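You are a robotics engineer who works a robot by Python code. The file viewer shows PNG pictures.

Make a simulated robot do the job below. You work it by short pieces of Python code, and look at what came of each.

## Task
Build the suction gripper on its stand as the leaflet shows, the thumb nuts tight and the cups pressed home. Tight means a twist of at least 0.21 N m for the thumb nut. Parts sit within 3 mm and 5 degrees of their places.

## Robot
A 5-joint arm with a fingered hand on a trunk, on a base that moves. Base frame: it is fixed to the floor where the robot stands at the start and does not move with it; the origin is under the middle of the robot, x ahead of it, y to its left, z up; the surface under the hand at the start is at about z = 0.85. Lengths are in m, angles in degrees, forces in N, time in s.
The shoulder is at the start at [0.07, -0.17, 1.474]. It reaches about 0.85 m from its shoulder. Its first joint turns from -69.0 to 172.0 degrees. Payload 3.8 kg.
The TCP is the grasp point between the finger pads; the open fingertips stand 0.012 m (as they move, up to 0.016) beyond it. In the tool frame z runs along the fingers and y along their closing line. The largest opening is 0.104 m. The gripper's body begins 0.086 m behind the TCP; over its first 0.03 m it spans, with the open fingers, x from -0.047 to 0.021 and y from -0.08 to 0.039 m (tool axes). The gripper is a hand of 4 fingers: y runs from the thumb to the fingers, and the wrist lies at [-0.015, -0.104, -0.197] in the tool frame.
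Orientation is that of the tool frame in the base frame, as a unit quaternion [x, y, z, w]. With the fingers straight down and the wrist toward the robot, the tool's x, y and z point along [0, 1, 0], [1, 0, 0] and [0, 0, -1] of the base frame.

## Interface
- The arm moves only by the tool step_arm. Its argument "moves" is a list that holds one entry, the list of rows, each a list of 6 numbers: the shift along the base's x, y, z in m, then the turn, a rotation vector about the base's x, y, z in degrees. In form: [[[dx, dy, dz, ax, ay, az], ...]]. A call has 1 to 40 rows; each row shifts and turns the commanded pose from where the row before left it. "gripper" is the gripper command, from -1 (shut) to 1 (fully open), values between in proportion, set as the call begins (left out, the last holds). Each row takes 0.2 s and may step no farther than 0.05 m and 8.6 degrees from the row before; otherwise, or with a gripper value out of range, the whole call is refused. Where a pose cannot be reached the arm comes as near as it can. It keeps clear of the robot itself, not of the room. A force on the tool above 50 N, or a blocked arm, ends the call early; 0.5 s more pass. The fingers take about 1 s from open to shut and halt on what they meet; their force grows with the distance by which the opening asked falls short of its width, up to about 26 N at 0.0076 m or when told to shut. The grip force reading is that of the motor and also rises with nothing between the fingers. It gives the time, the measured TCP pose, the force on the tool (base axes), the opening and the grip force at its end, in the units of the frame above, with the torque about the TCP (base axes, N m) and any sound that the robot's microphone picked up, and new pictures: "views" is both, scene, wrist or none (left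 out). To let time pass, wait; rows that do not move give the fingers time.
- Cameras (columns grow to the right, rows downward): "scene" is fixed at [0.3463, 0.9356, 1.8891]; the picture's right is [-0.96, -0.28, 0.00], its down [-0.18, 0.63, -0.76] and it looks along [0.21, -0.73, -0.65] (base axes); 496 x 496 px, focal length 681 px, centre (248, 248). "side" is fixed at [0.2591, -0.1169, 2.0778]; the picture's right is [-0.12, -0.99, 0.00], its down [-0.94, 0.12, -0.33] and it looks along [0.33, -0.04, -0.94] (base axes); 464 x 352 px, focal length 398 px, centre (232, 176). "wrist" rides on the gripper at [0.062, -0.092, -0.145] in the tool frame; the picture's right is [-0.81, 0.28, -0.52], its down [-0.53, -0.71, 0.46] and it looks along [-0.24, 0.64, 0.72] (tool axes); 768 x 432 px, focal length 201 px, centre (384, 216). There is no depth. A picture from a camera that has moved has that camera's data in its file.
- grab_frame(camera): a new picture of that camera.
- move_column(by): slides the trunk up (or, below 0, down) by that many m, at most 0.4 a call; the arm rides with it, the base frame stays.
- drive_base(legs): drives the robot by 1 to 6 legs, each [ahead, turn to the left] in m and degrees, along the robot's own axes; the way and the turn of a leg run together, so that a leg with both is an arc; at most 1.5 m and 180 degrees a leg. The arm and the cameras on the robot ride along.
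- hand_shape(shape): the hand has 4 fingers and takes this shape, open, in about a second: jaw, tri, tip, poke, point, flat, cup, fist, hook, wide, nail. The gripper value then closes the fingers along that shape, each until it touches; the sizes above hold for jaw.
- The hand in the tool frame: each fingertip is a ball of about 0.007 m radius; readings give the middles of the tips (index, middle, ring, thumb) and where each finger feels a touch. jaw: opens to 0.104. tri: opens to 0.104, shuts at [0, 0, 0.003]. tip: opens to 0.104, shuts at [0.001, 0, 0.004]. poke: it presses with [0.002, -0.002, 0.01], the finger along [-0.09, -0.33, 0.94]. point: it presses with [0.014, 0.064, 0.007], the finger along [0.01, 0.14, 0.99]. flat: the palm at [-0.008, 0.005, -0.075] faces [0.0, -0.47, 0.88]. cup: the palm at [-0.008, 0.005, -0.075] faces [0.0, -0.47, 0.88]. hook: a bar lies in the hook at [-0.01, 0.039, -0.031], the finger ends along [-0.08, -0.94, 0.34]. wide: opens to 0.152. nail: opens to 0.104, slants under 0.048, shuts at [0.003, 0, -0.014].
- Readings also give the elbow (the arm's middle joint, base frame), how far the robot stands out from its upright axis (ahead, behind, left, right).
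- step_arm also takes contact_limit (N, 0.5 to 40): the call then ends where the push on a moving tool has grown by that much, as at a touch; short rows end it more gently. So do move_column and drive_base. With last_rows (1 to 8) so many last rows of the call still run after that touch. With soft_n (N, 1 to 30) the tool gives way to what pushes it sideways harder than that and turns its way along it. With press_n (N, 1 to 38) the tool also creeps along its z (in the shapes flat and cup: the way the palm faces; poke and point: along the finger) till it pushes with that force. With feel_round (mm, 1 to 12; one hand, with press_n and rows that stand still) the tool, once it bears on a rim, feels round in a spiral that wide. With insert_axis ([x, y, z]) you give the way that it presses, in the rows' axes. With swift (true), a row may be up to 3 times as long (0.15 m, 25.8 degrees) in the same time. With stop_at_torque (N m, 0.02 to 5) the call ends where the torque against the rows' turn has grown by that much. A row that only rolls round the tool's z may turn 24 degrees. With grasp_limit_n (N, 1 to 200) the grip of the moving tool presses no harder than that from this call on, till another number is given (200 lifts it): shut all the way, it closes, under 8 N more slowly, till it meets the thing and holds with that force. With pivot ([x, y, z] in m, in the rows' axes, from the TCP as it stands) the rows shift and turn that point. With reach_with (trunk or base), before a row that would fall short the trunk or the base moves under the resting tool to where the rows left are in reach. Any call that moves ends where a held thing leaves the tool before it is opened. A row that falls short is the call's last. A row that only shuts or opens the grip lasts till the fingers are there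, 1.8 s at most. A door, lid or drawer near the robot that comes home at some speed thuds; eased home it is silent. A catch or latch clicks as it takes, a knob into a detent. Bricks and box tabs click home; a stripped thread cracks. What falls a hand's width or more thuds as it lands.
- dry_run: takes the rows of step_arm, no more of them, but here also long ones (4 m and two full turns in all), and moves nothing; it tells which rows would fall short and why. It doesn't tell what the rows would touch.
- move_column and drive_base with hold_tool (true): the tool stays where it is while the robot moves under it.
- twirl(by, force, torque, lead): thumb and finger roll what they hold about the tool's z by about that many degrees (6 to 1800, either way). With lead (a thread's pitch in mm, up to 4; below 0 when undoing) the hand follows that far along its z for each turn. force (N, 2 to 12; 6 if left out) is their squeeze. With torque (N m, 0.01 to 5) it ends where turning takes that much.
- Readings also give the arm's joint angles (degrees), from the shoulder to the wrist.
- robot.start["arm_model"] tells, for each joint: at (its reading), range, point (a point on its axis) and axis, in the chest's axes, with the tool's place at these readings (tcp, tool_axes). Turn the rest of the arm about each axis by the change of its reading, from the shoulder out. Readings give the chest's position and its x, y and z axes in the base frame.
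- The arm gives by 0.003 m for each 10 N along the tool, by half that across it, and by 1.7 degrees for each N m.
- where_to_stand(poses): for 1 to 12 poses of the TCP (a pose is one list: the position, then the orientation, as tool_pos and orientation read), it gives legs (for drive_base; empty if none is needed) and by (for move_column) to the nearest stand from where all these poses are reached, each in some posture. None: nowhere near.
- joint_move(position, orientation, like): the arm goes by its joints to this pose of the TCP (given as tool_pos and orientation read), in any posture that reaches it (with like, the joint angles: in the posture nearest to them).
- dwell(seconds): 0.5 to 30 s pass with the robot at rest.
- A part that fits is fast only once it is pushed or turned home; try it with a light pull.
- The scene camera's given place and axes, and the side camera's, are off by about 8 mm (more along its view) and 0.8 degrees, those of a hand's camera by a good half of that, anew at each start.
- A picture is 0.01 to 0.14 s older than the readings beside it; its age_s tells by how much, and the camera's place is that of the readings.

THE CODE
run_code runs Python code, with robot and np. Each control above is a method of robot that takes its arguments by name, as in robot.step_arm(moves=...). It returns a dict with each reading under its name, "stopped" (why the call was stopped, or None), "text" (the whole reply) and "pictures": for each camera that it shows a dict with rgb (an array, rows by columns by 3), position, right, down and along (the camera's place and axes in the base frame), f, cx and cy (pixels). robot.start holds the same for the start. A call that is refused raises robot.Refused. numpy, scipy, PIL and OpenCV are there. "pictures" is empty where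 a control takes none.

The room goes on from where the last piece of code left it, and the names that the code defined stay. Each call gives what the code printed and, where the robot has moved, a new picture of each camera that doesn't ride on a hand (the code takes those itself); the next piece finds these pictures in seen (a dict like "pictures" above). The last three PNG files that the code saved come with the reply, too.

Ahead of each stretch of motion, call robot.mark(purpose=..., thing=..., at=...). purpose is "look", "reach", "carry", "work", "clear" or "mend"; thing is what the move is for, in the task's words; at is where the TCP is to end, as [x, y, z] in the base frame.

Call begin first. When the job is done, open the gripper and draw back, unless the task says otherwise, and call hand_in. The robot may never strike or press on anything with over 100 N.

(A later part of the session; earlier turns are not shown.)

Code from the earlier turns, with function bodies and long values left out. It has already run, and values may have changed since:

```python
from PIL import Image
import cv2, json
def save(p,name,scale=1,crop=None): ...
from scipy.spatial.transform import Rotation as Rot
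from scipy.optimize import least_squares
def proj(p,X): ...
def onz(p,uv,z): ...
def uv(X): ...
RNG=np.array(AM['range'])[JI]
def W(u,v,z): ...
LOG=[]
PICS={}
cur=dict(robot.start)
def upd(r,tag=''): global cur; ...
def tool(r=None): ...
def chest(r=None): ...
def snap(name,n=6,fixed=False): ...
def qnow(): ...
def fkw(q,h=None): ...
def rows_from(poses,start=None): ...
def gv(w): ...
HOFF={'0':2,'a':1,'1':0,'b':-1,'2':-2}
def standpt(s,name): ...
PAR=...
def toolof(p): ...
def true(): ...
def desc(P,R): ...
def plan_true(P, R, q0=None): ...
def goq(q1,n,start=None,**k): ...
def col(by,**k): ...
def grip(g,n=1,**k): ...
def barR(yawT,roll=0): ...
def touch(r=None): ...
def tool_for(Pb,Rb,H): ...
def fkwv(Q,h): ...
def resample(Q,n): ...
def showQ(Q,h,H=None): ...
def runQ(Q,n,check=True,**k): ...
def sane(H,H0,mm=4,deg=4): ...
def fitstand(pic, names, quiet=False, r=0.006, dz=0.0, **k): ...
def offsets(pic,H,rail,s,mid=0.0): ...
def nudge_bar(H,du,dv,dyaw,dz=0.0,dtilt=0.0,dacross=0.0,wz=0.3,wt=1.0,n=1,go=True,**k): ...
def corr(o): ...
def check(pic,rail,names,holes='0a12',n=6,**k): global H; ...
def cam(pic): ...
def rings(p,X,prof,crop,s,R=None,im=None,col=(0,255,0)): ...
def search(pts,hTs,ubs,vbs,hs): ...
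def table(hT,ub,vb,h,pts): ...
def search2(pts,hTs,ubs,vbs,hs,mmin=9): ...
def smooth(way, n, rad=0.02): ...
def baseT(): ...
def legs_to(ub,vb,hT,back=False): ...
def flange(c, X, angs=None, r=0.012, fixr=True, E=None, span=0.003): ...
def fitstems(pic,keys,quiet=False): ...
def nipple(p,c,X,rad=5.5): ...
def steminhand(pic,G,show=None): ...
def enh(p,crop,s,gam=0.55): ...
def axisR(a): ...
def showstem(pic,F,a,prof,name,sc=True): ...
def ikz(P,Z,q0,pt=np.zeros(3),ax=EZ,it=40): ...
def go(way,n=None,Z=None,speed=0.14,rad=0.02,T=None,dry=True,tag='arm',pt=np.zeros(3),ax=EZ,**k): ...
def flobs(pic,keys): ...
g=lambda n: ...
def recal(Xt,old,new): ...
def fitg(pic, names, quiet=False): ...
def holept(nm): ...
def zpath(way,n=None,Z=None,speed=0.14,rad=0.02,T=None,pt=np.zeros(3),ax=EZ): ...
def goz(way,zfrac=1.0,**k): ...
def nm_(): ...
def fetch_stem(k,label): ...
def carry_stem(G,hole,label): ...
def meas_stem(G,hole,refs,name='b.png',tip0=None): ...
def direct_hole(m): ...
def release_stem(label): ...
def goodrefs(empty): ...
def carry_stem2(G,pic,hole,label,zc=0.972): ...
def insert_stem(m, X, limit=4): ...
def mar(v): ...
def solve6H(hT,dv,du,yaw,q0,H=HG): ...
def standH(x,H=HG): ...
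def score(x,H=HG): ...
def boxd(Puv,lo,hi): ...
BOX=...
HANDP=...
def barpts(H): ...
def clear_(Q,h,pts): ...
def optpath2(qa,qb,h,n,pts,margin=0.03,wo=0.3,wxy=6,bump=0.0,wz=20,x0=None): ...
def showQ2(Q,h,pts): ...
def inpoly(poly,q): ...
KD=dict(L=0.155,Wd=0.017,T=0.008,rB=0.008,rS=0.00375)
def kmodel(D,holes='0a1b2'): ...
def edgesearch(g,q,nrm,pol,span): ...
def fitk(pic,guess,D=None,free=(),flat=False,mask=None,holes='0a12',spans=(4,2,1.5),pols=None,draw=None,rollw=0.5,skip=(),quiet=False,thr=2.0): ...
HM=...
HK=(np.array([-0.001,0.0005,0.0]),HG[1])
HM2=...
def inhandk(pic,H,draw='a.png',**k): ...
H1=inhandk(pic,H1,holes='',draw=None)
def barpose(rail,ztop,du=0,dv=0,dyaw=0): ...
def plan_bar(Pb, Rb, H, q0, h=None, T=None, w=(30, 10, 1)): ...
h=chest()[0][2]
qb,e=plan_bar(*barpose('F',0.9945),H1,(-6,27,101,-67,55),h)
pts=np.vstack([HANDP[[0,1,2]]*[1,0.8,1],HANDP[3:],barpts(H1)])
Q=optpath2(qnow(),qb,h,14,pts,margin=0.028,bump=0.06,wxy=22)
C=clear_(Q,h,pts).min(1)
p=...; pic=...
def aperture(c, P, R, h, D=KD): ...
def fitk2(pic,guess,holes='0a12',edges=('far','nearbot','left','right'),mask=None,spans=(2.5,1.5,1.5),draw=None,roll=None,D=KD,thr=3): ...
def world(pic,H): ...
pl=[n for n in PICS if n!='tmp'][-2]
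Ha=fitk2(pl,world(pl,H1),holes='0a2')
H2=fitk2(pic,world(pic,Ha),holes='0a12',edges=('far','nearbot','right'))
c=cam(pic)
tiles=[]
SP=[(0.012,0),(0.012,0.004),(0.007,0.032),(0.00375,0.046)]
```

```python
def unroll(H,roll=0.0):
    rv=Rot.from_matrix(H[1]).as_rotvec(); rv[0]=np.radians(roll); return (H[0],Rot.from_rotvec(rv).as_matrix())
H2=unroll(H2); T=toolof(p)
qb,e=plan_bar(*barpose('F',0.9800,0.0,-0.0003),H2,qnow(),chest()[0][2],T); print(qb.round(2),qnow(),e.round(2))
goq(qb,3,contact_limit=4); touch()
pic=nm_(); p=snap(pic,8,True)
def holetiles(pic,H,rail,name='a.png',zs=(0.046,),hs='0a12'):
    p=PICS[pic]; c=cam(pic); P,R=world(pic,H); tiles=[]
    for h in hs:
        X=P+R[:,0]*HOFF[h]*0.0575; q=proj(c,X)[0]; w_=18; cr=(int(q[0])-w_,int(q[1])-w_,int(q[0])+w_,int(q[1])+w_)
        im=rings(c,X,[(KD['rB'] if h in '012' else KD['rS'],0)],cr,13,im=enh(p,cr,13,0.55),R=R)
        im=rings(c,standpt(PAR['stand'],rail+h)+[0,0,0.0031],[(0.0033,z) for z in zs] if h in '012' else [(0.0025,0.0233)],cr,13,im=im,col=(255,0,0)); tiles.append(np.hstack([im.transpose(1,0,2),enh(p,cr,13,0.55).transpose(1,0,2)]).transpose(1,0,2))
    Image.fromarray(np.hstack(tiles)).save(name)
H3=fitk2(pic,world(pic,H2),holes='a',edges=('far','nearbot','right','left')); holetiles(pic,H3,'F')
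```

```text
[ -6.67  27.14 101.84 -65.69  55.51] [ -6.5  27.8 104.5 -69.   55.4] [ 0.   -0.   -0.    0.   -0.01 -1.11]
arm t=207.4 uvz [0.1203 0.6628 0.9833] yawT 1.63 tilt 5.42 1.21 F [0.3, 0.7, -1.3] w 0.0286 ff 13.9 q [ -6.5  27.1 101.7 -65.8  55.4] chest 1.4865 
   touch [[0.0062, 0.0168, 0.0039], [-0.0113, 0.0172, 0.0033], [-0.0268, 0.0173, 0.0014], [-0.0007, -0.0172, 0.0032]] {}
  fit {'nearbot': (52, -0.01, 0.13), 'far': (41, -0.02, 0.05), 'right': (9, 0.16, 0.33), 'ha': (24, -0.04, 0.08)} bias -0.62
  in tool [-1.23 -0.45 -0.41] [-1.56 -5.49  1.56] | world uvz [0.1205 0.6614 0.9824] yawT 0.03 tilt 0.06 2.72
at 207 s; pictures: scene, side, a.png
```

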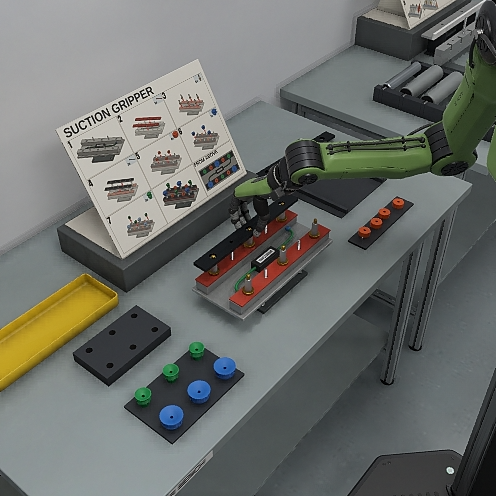

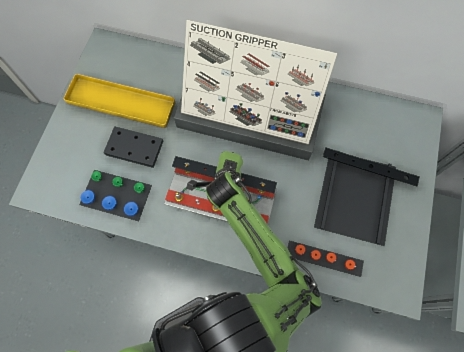

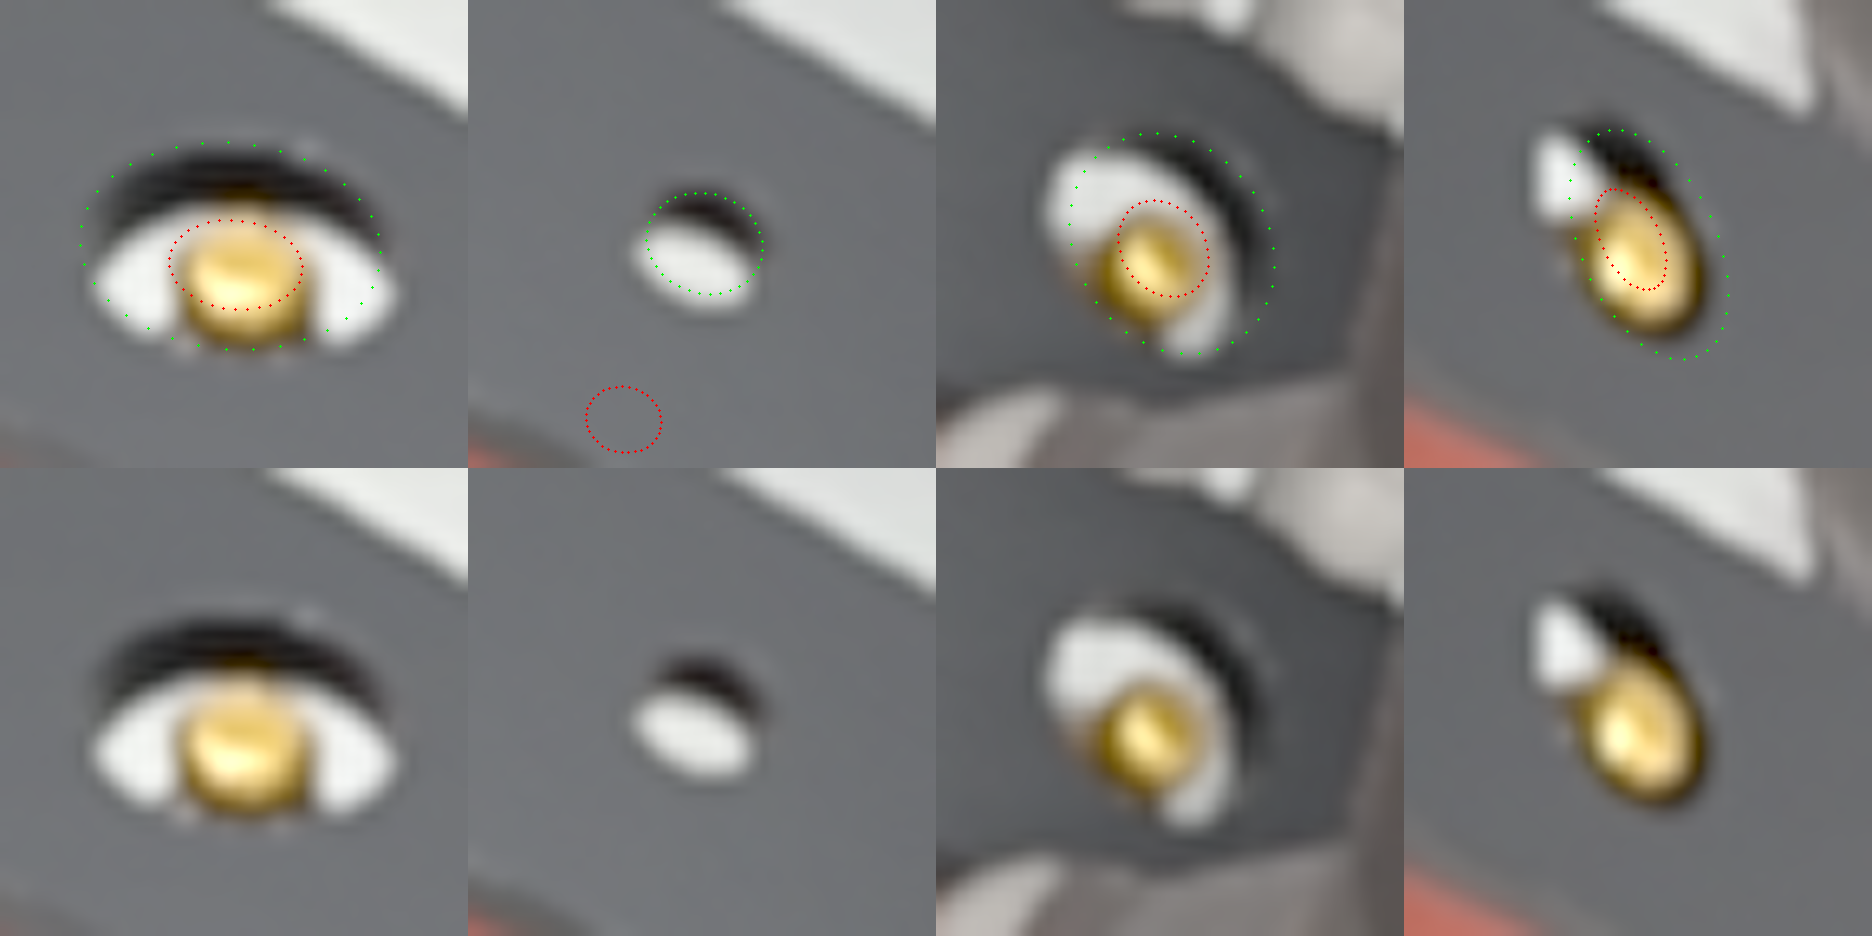

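```python
def nipoffs(pic,H,rail,hs='012',zt=0.9795):
    p=PICS[pic]; c=cam(pic); P,R=world(pic,H); out={}
    for h in hs:
        X0=standpt(PAR['stand'],rail+h).copy(); X0[2]=zt
        q,area=nipple(p,c,X0); X=onz(c,q,zt); C=P+R[:,0]*HOFF[h]*0.0575
        d=c['position']-X; d[2]=0; d/=np.linalg.norm(d); t=np.cross([0,0,1],d)
        print(' ',h,'area %.0f'%area,'nipple-hole',(uv(X-C)*1000).round(2),'across view %.2f (dir %s)'%((X-C)@t*1000,uv(t)[:2].round(2)),'nipple-map',(uv(X-X0)[:2]*1000).round(2),'hole-map',(uv(C-X0)[:2]*1000).round(2)); out[h]=X
    return out
print(desc(*world(pic,H2))); nipoffs(pic,H2,'F'); holetiles(pic,H2,'F')
```

```text
uvz [0.1206 0.6624 0.9807] yawT 0.18 tilt -0.00 1.17
  0 area 86 nipple-hole [-0.55 -0.42 -1.21] across view 0.18 (dir [-0.8  0.6]) nipple-map [-0.24  0.43] hole-map [0.31 0.85]
  1 area 55 nipple-hole [-0.24 -1.84 -1.22] across view 1.07 (dir [-0.89 -0.46]) nipple-map [-0.16 -0.94] hole-map [0.08 0.9 ]
  2 area 67 nipple-hole [-2.07 -1.26 -1.22] across view 2.10 (dir [-0.48 -0.88]) nipple-map [-2.21 -0.3 ] hole-map [-0.14  0.96]
at 207 s; pictures: a.png
```

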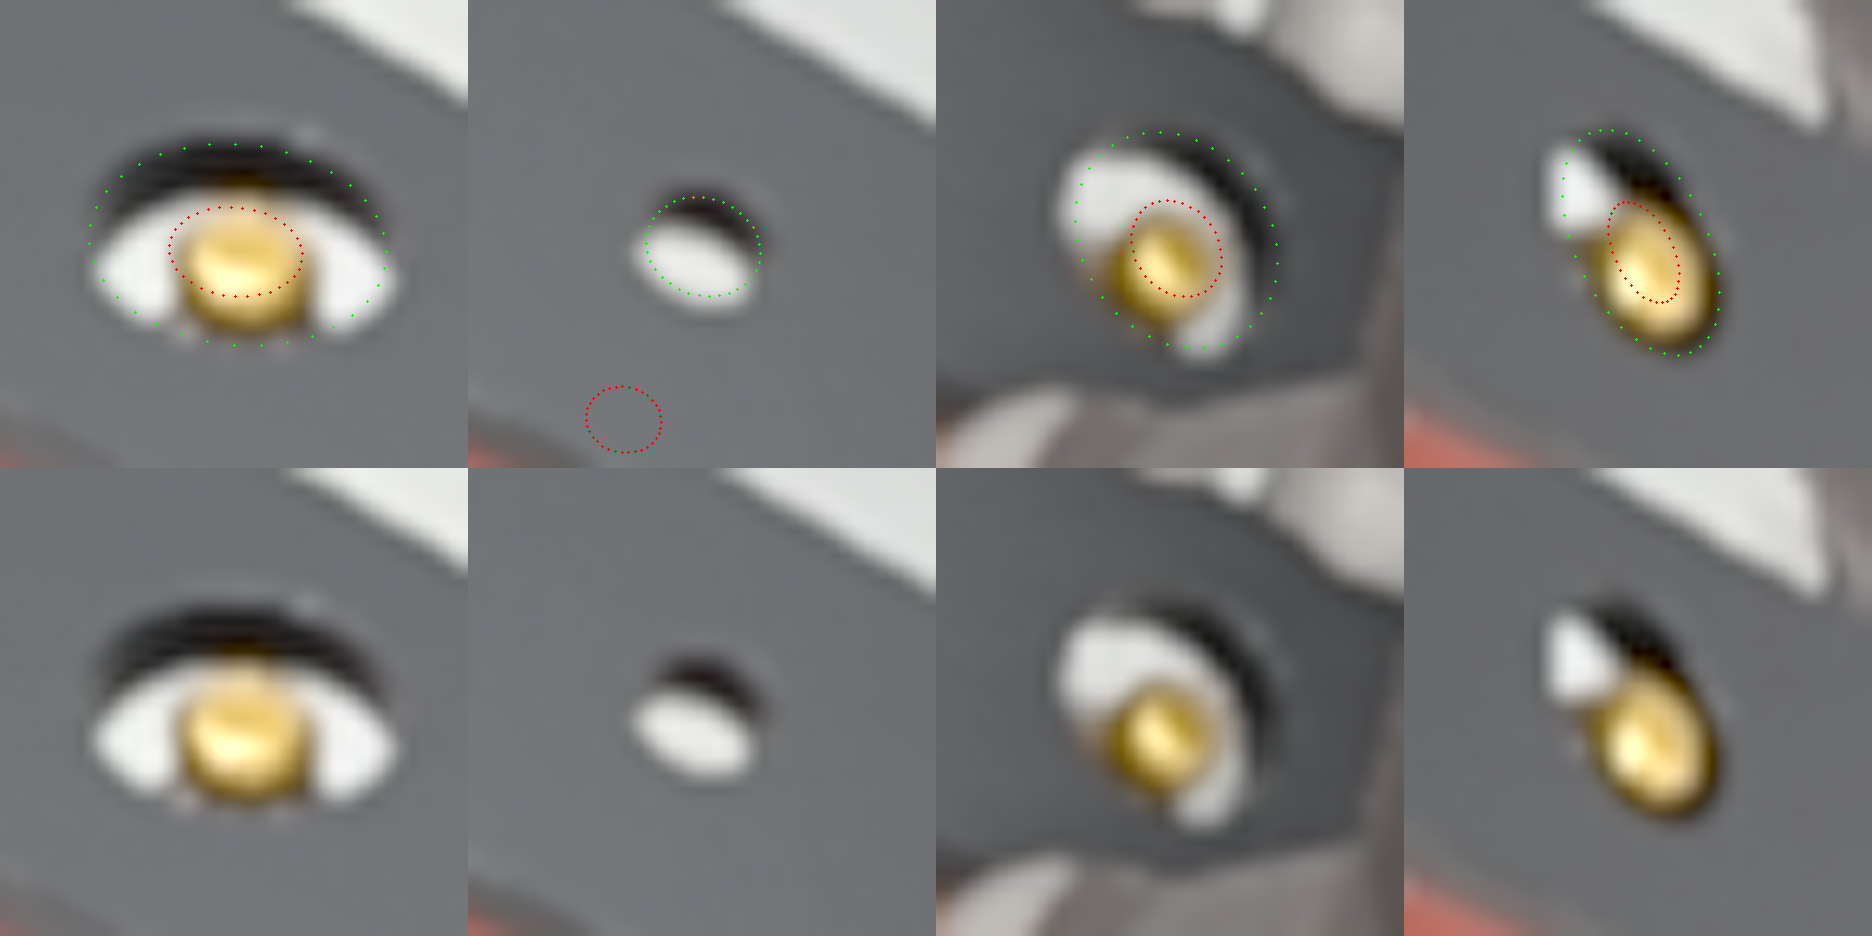

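```python
nudge_bar(H2,-0.5,-1.0,-0.1,dz=-1.0,wz=3,wt=20)
col(-0.036,contact_limit=5); touch()
pic=nm_(); p=snap(pic,8,True); print(desc(*world(pic,H2)))
Image.fromarray(enh(p,(180,130,540,370),4,0.55)).save('a.png')
```

```text
planned change [-0.5  -1.   -1.   -0.1   0.   -0.14] dq [-0.12 -0.05 -0.01 -0.01  0.11]
arm t=208.1 uvz [0.1192 0.6617 0.9811] yawT 1.64 tilt 5.48 1.12 F [0.1, 0.1, -1.9] w 0.0286 ff 14.1 q [ -6.7  27.1 101.8 -65.7  55.5] chest 1.4859 
col t=210.8 uvz [0.1198 0.661  0.9513] yawT 1.54 tilt 5.42 1.21 F [0.2, -0.1, -1.6] w 0.0286 ff 14.3 q [ -6.7  27.2 102.2 -66.   55.6] chest 1.4522 STOP:the force on the tool changed by as much as was asked; the commanded pose is now the measured one
   touch [[0.0062, 0.0174, 0.0036], [-0.0111, 0.0171, 0.0024], [-0.0283, 0.0163, 0.0008], [-0.0006, -0.0174, 0.003]] {}
uvz [0.1204 0.6616 0.948 ] yawT 0.15 tilt 0.07 1.15
at 211 s; pictures: scene, side, a.png
```

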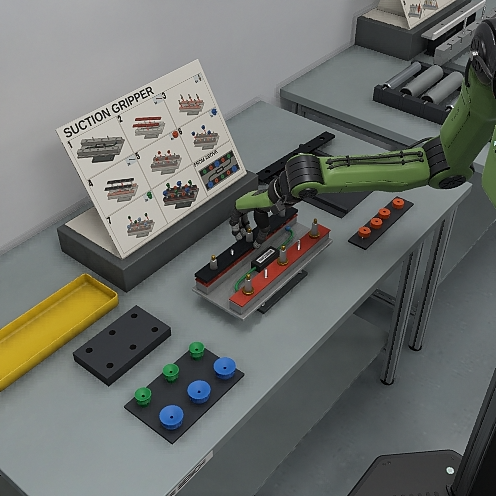

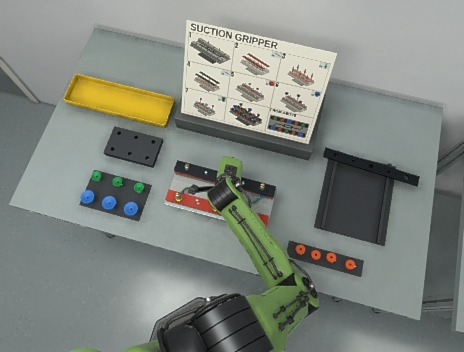

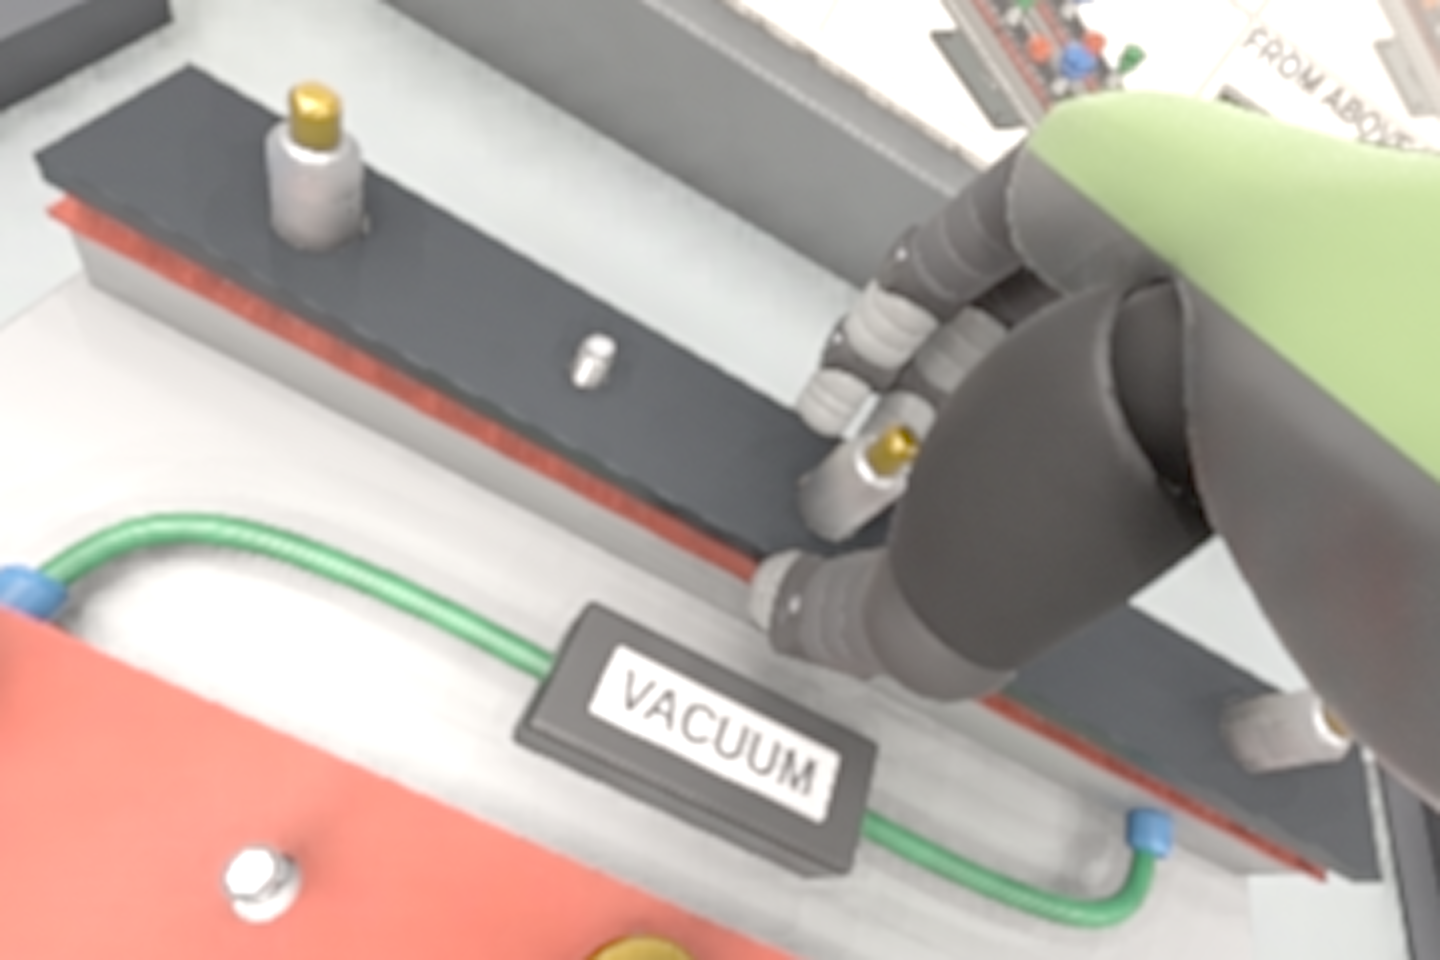

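```python
robot.mark(purpose='clear',thing='first black bar',at=list(map(float,tool()[0]+[0,0,0.055])))
grip(gv(0.052),1)
picF=nm_(); p=snap(picF,6,True); Image.fromarray(enh(p,(180,130,540,370),4,0.55)).save('a.png')
I0=(np.zeros(3),np.eye(3))
def vert(q0,dzs,h,H=I0,w=(3,3,1)):
    P0,R0=fkw(q0,h); out=[];q=q0
    for dz in dzs:
        def f(q):
            P,R=fkw(q,h); e=np.degrees(Rot.from_matrix(R0.T@R).as_rotvec()); return np.r_[(P+R@H[0]-P0-R0@H[0]-[0,0,dz])*1e4,e[2]*w[0],e[1]*w[1],e[0]*w[2]]
        q=least_squares(f,q,bounds=(RNG[:,0],RNG[:,1])).x; out.append(q)
    return np.array(out)
h=chest()[0][2]; KF=(W(-0.313,0.853,0.8735),barR(-4))
qb,hb,e=plan_true(*tool_for(*KF,HK),(-62,93,40,25,138)); print(qb,hb,e)
Qv=vert(qnow(),[0.022,0.048],h); BOX['frame']=((-0.005,0.56,0.8),(0.245,0.672,0.981))
Q2=optpath2(Qv[-1],qb,h,12,HANDP,margin=0.045,bump=0.03,wxy=22)
Q=np.vstack([qnow(),Qv[:-1],Q2]); showQ2(Q,h,HANDP)
```

```text
grip t=212.1 uvz [0.1196 0.6609 0.9511] yawT 1.63 tilt 5.42 1.21 F [-0.3, 0.2, 0.6] w 0.0507 ff 0.1 q [ -6.7  27.2 102.1 -65.9  55.6] chest 1.4522 
   tips [[0.0055, 0.0334, 0.0039], [-0.0114, 0.0336, 0.0043], [-0.0282, 0.0339, 0.0], [0.0003, -0.0343, 0.0035]] {}
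[-62.5672  93.4847  40.1668  25.3814 137.9   ] 1.2221776301683607 3.2662962733442246e-13
[ -7.  27. 102. -66.  56.] uvz [0.1202 0.6609 0.9502] yawT 1.69 tilt 5.52 1.24 [-41. 101. 114.  62.  -1.]
[ -7.  29. 106. -69.  57.] uvz [0.1202 0.6609 0.9722] yawT 1.52 tilt 5.45 2.39 [-21. 115. 114.  83.  20.]
[ -7.  30. 111. -73.  58.] uvz [0.1202 0.6609 0.9982] yawT 1.31 tilt 5.36 3.84 [  4. 135. 115. 108.  45.]
[-12.  40. 114. -71.  68.] uvz [0.083  0.6812 1.0231] yawT -1.95 tilt 5.97 8.61 [ 27. 138.  99. 131.  68.]
[-18.  49. 115. -69.  78.] uvz [0.0467 0.698  1.0402] yawT -4.06 tilt 5.58 12.08 [ 42. 139.  85. 146.  83.]
[-24.  57. 114. -66.  88.] uvz [0.0087 0.7103 1.0415] yawT -5.78 tilt 4.50 13.63 [ 44. 133.  74. 147.  84.]
[-30.  64. 111. -61.  97.] uvz [-0.0312  0.7196  1.0312] yawT -7.25 tilt 3.34 13.73 [ 45. 119.  65. 136.  73.]
[-37.  69. 106. -55. 106.] uvz [-0.0723  0.728   1.0155] yawT -8.47 tilt 2.57 12.86 [ 72. 101.  56. 121.  64.]
[-43.  74.  99. -47. 113.] uvz [-0.1139  0.7386  1.001 ] yawT -9.29 tilt 2.30 11.46 [110.  83.  44. 107.  81.]
[-48.  78.  91. -37. 120.] uvz [-0.1545  0.7549  0.9934] yawT -9.47 tilt 2.52 9.90 [139.  71.  44. 100. 117.]
[-52.  82.  82. -26. 125.] uvz [-0.1913  0.7757  0.9956] yawT -8.70 tilt 3.04 8.11 [169.  85.  72. 103. 158.]
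[-55.  85.  73. -13. 129.] uvz [-0.2251  0.7983  1.008 ] yawT -7.41 tilt 3.68 6.09 [210. 116.  99. 117. 200.]
[-58.  88.  62.  -0. 132.] uvz [-0.2565  0.82    1.0308] yawT -5.97 tilt 4.26 3.95 [258. 154. 128. 141. 244.]
[-60.  91.  51.  13. 135.] uvz [-0.2858  0.8387  1.0634] yawT -4.72 tilt 4.59 1.87 [310. 195. 140. 174. 288.]
[-63.  93.  40.  25. 138.] uvz [-0.3132  0.8525  1.1045] yawT -3.96 tilt 4.46 -0.01 [359. 242. 155. 216. 334.]
at 212 s; pictures: scene, side, a.png
```

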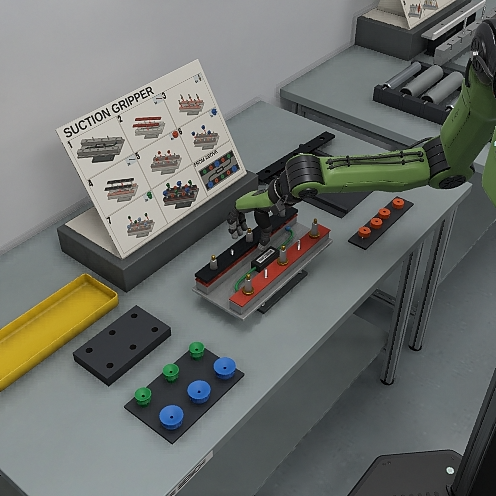

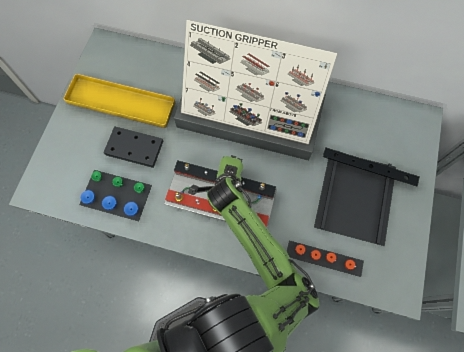

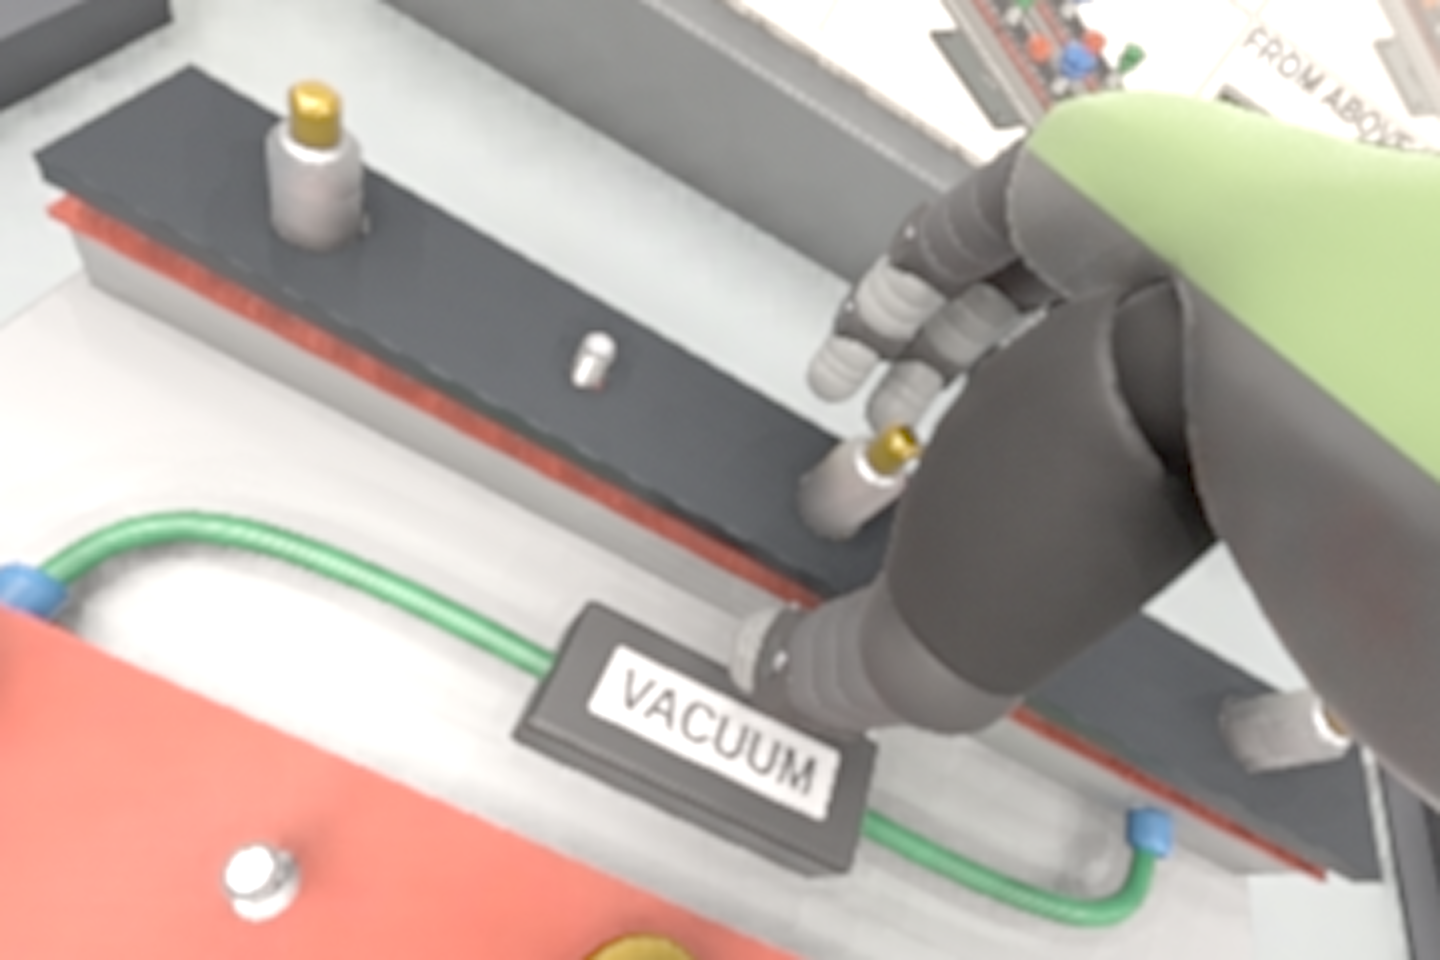

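```python
Q2=optpath2(Qv[-1],qb,h,12,HANDP,margin=0.04,bump=0.01,wxy=30,wz=160,wo=0.2)
Q=np.vstack([qnow(),Qv[:-1],Q2]); showQ2(Q,h,HANDP)
assert clear_(Q[4:],h,HANDP).min()>0.03
robot.mark(purpose='reach',thing='second black bar',at=list(map(float,KF[0])))
runQ(Q,20)
col(hb+0.04-chest()[0][2])
pic=nm_(); p=snap(pic,8,True); save(p,'b.png',2)
```

```text
[ -7.  27. 102. -66.  56.] uvz [0.1202 0.6609 0.9502] yawT 1.69 tilt 5.52 1.24 [-41. 101. 114.  62.  -1.]
[ -7.  29. 106. -69.  57.] uvz [0.1202 0.6609 0.9722] yawT 1.52 tilt 5.45 2.39 [-21. 115. 114.  83.  20.]
[ -7.  30. 111. -73.  58.] uvz [0.1202 0.6609 0.9982] yawT 1.31 tilt 5.36 3.84 [  4. 135. 115. 108.  45.]
[-11.  39. 114. -75.  70.] uvz [0.0755 0.68   1.0196] yawT -5.55 tilt 5.28 6.98 [ 24. 137.  99. 128.  65.]
[-16.  48. 115. -76.  81.] uvz [0.031  0.6972 1.0351] yawT -11.75 tilt 4.84 10.07 [ 38. 135.  85. 142.  79.]
[-21.  55. 113. -76.  92.] uvz [-0.0141  0.7134  1.0414] yawT -17.25 tilt 4.23 12.92 [ 46. 131.  72. 147.  84.]
[-27.  62. 110. -74. 102.] uvz [-0.0588  0.7313  1.0423] yawT -21.52 tilt 3.74 15.73 [ 71. 124.  57. 147.  85.]
[-32.  68. 105. -69. 111.] uvz [-0.1022  0.753   1.0413] yawT -24.08 tilt 3.49 18.30 [108. 116.  38. 144. 102.]
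[-37.  74.  98. -61. 119.] uvz [-0.1427  0.78    1.0415] yawT -24.52 tilt 3.48 20.22 [142. 110.  39. 144. 137.]
[-42.  79.  90. -51. 124.] uvz [-0.1779  0.8085  1.0437] yawT -22.66 tilt 3.47 20.72 [167. 106.  59. 146. 170.]
[-46.  83.  81. -38. 129.] uvz [-0.2093  0.8342  1.0478] yawT -19.33 tilt 3.40 19.45 [198. 121.  83. 150. 206.]
[-50.  87.  71. -23. 132.] uvz [-0.2381  0.8532  1.0546] yawT -15.27 tilt 3.39 16.41 [235. 146. 100. 159. 241.]
[-54.  89.  61.  -8. 134.] uvz [-0.2648  0.8628  1.0655] yawT -11.09 tilt 3.59 11.86 [277. 175. 107. 172. 278.]
[-58.  92.  51.   9. 136.] uvz [-0.2898  0.8622  1.0817] yawT -7.21 tilt 4.00 6.23 [320. 208. 127. 191. 308.]
[-63.  93.  40.  25. 138.] uvz [-0.3132  0.8525  1.1045] yawT -3.96 tilt 4.46 -0.01 [359. 242. 155. 216. 334.]
arm t=215.5 uvz [-0.2341  0.8512  1.0552] yawT -15.41 tilt 3.47 16.57 F [-0.6, 0.6, -0.4] w 0.051 ff 0.1 q [-50.2  86.4  72.1 -24.7 131.7] chest 1.4545 
col t=218.2 uvz [-0.2318  0.85    0.8726] yawT -15.42 tilt 3.32 15.85 F [-8.1, 1.3, 34.3] w 0.0502 ff 0.0 q [-55.1  90.6  71.5 -23.2 138.2] chest 1.2626
at 218 s; pictures: scene, side, b.png
```

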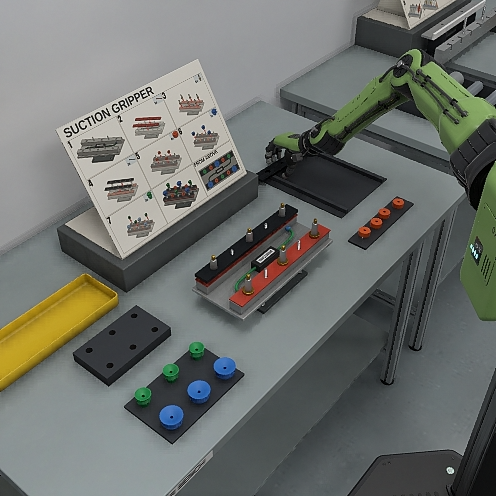

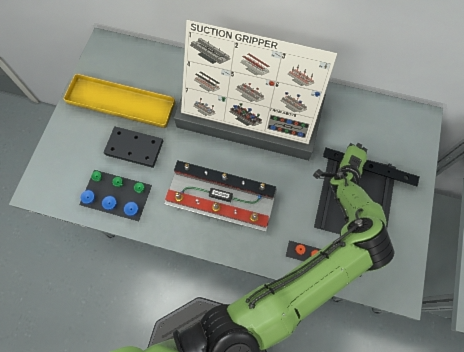

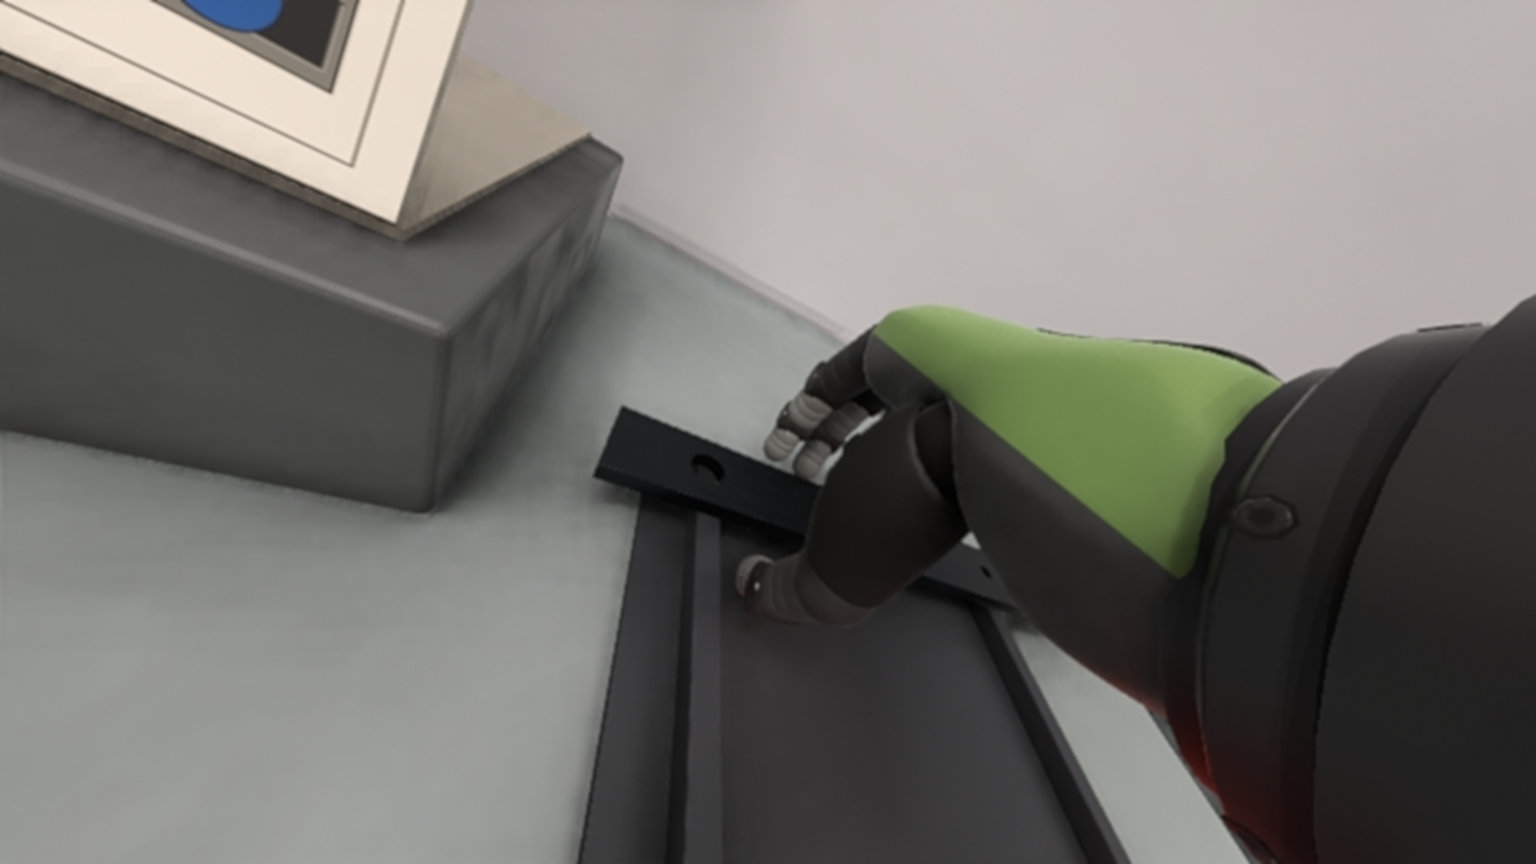

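```python
print(cur['text'])
robot.mark(purpose='mend',thing='second black bar',at=list(map(float,tool()[0]+[0,0,0.08])))
col(0.09); print(cur['text'])
pic=nm_(); p=snap(pic,8,True); save(p,'b.png',2)
```

```text
t: 218.2
tool_pos: [0.6936, -0.5432, 0.8726]
orientation: [0.889, 0.436, 0.087, 0.111]
ft_force: [-8.1, 1.3, 34.3]
ft_torque: [0.63, 0.8, 0.13]
gripper_width: 0.0502
finger_force: 0.0
shape: jaw
fingertips: [[0.0055, 0.0334, 0.0039], [-0.0114, 0.0336, 0.0043], [-0.0282, 0.0339, 0.0], [-0.0016, -0.0292, 0.0019]]
touch: [-, [-0.0126, 0.0275, 0.0067], -, [0.0023, -0.0325, 0.0108]]
joint angles: [-55.1, 90.6, 0.0, 71.5, 0.0, -23.2, 138.2]
elbow: [0.376, -0.4198, 1.2409]
trunk travel left (down, up): [-0.715, 0.225]
robot x, y, heading: [0.1052, 0.0191, 22.2]
stands out: [0.37, 0.272, 0.309, 0.806]
chest position: [0.0965, 0.0225, 1.2626]
chest axes: [[0.926, 0.3776, 0.0036], [-0.3776, 0.926, -0.0058], [-0.0055, 0.004, 1.0]]
col t=219.8 uvz [-0.2355  0.8517  0.9517] yawT -15.65 tilt 3.35 16.62 F [-0.1, -0.8, -0.1] w 0.0522 ff 0.1 q [-50.6  86.7  72.3 -25.  132.2] chest 1.3512 
t: 219.8
tool_pos: [0.6938, -0.5473, 0.9517]
orientation: [0.889, 0.434, 0.09, 0.117]
ft_force: [-0.1, -0.8, -0.1]
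ft_torque: [0.0, 0.01, 0.01]
gripper_width: 0.0522
finger_force: 0.1
shape: jaw
fingertips: [[0.0055, 0.0334, 0.0039], [-0.0114, 0.0336, 0.0043], [-0.0282, 0.0339, 0.0], [-0.0003, -0.0339, 0.0027]]
joint angles: [-50.6, 86.7, 0.0, 72.3, 0.0, -25.0, 132.2]
elbow: [0.364, -0.4238, 1.3156]
trunk travel left (down, up): [-0.805, 0.135]
robot x, y, heading: [0.1052, 0.0192, 22.2]
stands out: [0.369, 0.272, 0.309, 0.809]
chest position: [0.1028, 0.0165, 1.3512]
chest axes: [[0.9258, 0.378, -0.0004], [-0.378, 0.9258, 0.001], [0.0007, -0.0008, 1.0]]
at 220 s; pictures: scene, side, b.png
```

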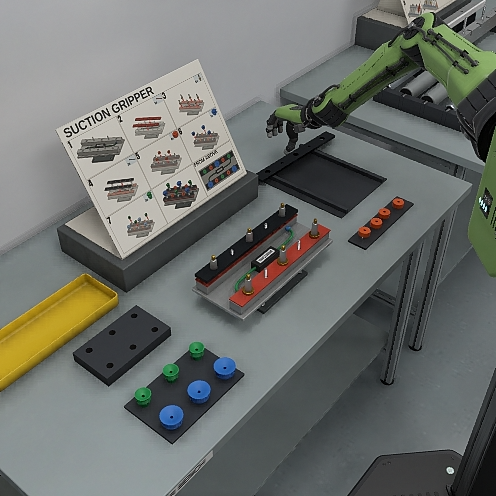

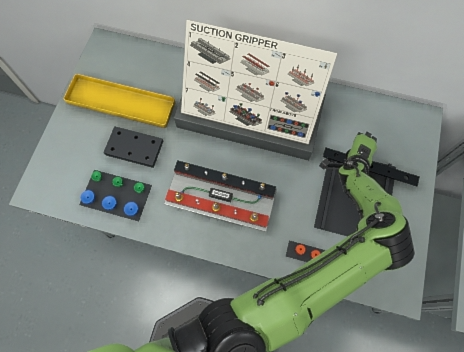

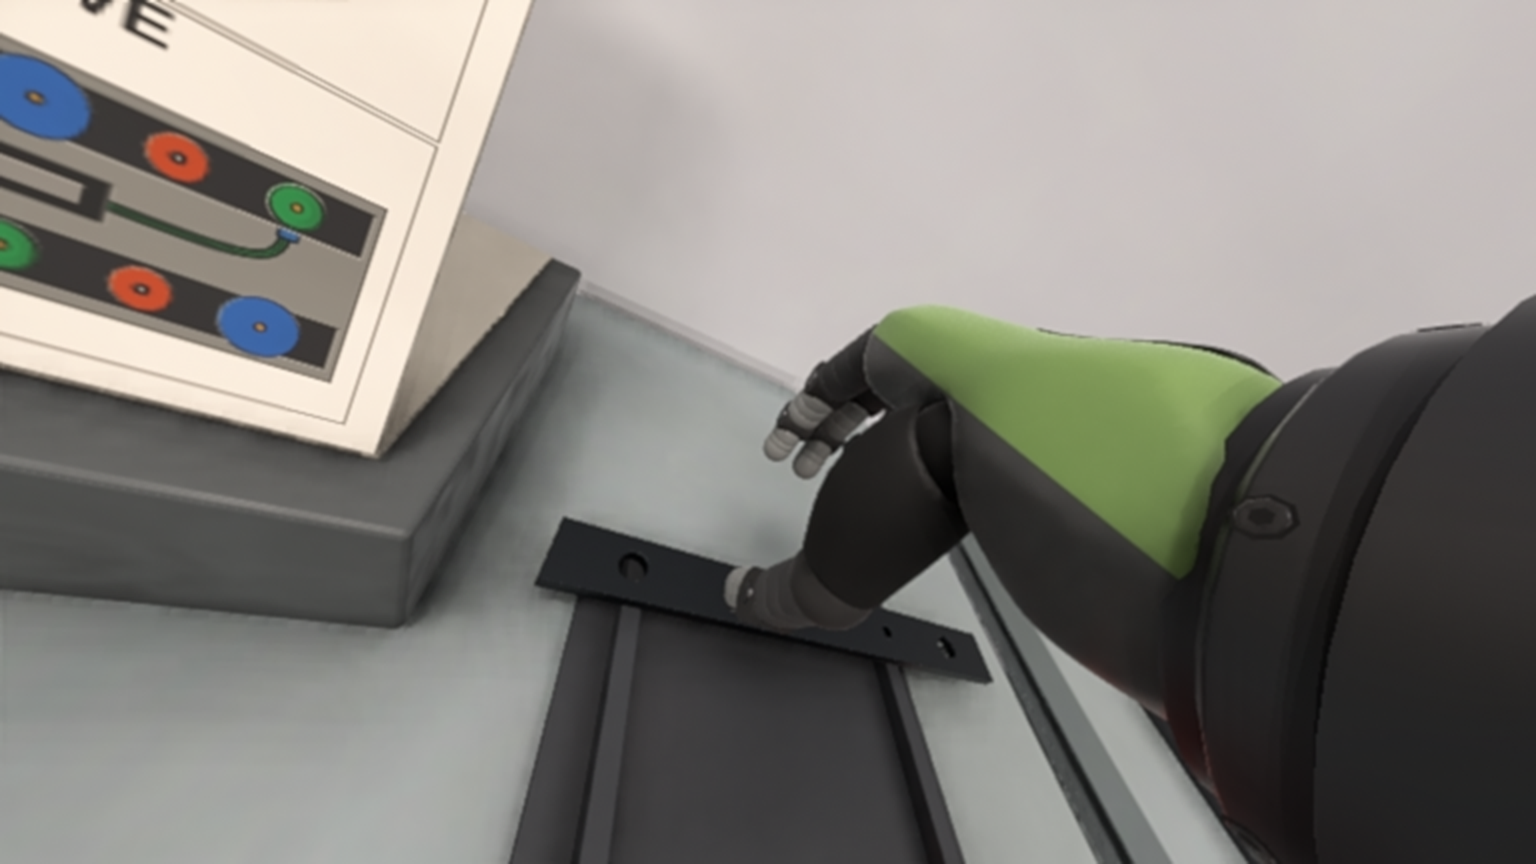

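```python
KEYS=set(l.split(':')[0] for l in cur['text'].split('\n'))|{'touch'}
_upd=upd
def upd(r,tag='arm'):
    o=_upd(r,tag)
    for l in r['text'].split('\n'):
        if l.split(':')[0] not in KEYS and not l.startswith('joints allow') and not (r.get('stopped') and r['stopped'][:20] in l): print('   >>',l[:300])
    return o
h=chest()[0][2]
Q=np.linspace(qnow(),qb,7); showQ2(Q,h,HANDP)
Qr=resample(Q,7); P,R=fkwv(Qr,h); rows=rows_from(list(zip(P[1:],R[1:])),(P[0],R[0])); print(robot.dry_run(moves=[rows])['text'])
def jac_sv(q):
    P0,R0=fkw(q); J=[]
    for i in range(5):
        d=np.zeros(5); d[i]=0.01; P,R=fkw(q+d); J.append(np.r_[(P-P0)*1000,Rot.from_matrix(R@R0.T).as_rotvec()*300]/0.01)
    return np.linalg.svd(np.array(J))[1]
for q in Q: print(jac_sv(q).round(2))
```

```text
[-51.  87.  72. -25. 132.] uvz [-0.2352  0.8513  0.9513] yawT -15.58 tilt 3.29 16.51 [174.  98. 101.  55. 158.]
[-53.  88.  67. -17. 133.] uvz [-0.2512  0.8558  0.9535] yawT -13.39 tilt 3.34 14.08 [197. 115. 103.  59. 179.]
[-55.  89.  62.  -8. 134.] uvz [-0.2665  0.8585  0.9584] yawT -11.30 tilt 3.45 11.51 [219. 131. 110.  65. 201.]
[-57.  90.  56.   0. 135.] uvz [-0.2807  0.8596  0.9659] yawT -9.32 tilt 3.62 8.81 [241. 147. 120.  73. 223.]
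[-59.  91.  51.   9. 136.] uvz [-0.2935  0.8591  0.9759] yawT -7.44 tilt 3.85 5.97 [263. 162. 131.  85. 246.]
[-61.  92.  46.  17. 137.] uvz [-0.3047  0.857   0.9882] yawT -5.65 tilt 4.14 3.02 [284. 177. 142.  99. 269.]
[-63.  93.  40.  25. 138.] uvz [-0.314   0.8534  1.0027] yawT -3.96 tilt 4.47 -0.05 [305. 190. 153. 115. 292.]
every row is in reach
fingertips at the last pose, as now bent (base frame): [[0.698, -0.629, 1.001], [0.69, -0.644, 0.999], [0.684, -0.66, 1.002], [0.635, -0.604, 1.001]]
[14.1  11.99  7.38  2.19  0.66]
[14.21 12.02  7.37  2.17  0.88]
[14.27 12.    7.34  2.18  1.12]
[14.3  11.94  7.31  2.22  1.36]
[14.3  11.84  7.25  2.3   1.61]
[14.25 11.7   7.18  2.4   1.86]
[14.16 11.53  7.1   2.53  2.1 ]
at 220 s; pictures: scene, side
```

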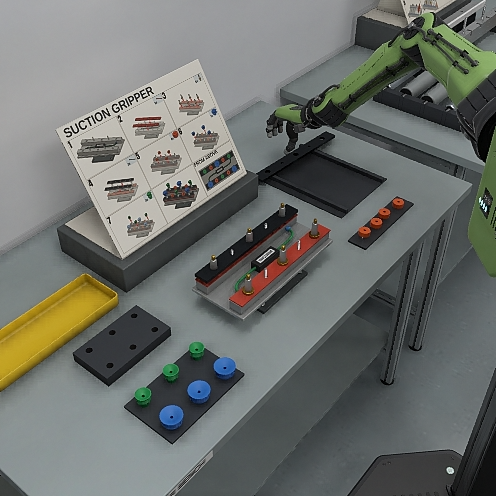

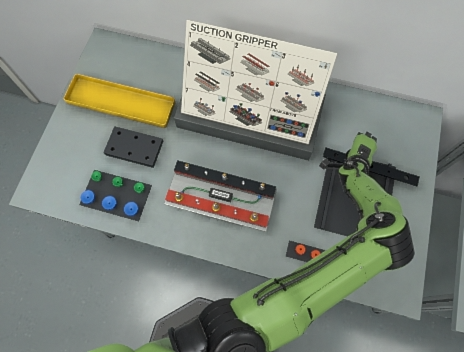

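```python
print([r['text'] for r in LOG if abs(r['t']-215.5)<0.05][0])
runQ(Q,7)
if np.abs(qnow()-qb).max()<2:
    robot.mark(purpose='reach',thing='second black bar',at=list(map(float,KF[0])))
    col(0.9135-tool()[0][2])
    pic=nm_(); p=snap(pic,8,True)
    Pk,Rk,_=fitk(pic,KF,flat=True,mask=[HM],draw='a.png',holes='0a',spans=(6,4,2,1.5)); print(desc(Pk,Rk))
```

```text
t: 215.5
tool_pos: [0.6938, -0.5458, 1.0552]
orientation: [0.888, 0.436, 0.091, 0.116]
ft_force: [-0.6, 0.6, -0.4]
ft_torque: [0.01, -0.02, 0.0]
gripper_width: 0.051
finger_force: 0.1
shape: jaw
fingertips: [[0.0055, 0.0334, 0.0039], [-0.0114, 0.0336, 0.0043], [-0.0282, 0.0339, 0.0], [0.0003, -0.0343, 0.0035]]
joint angles: [-50.2, 86.4, 0.0, 72.1, 0.0, -24.7, 131.7]
elbow: [0.3623, -0.4252, 1.4167]
out of reach, approached as far as the arm can: row 15 (row 15: the arm can't take that pose from this posture; short by 0.009 m and 1.0 degrees)
joints allow a turn about the tool's z of: [0.0, 0.0]
trunk travel left (down, up): [-0.907, 0.033]
robot x, y, heading: [0.1053, 0.0192, 22.2]
stands out: [0.369, 0.272, 0.309, 0.809]
chest position: [0.103, 0.0182, 1.4545]
chest axes: [[0.9258, 0.3781, 0.0001], [-0.3781, 0.9258, 0.0003], [0.0, -0.0003, 1.0]]
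arm t=222.0 uvz [-0.3126  0.8541  1.0036] yawT -4.04 tilt 4.52 0.09 F [-0.2, -0.1, -1.0] w 0.0522 ff 0.1 q [-62.3  93.3  40.5  25.  137.8] chest 1.3531 
col t=223.6 uvz [-0.3122  0.8525  0.914 ] yawT -4.04 tilt 4.52 0.09 F [-0.4, 0.5, 0.0] w 0.0522 ff 0.0 q [-62.3  93.4  40.4  25.1 137.9] chest 1.2617 
  fit {'far': (45, 0.18, 0.24), 'nearbot': (52, 0.1, 0.11), 'neartop': (34, -0.07, 0.18), 'left': (10, -0.03, 0.04), 'right': (10, -0.06, 0.1), 'h0': (21, -0.11, 0.14), 'ha': (12, -0.03, 0.13)} {}
uvz [-0.3135  0.8517  0.8741] yawT -3.81 tilt -0.00 -0.00
at 224 s; pictures: scene, side, a.png
```

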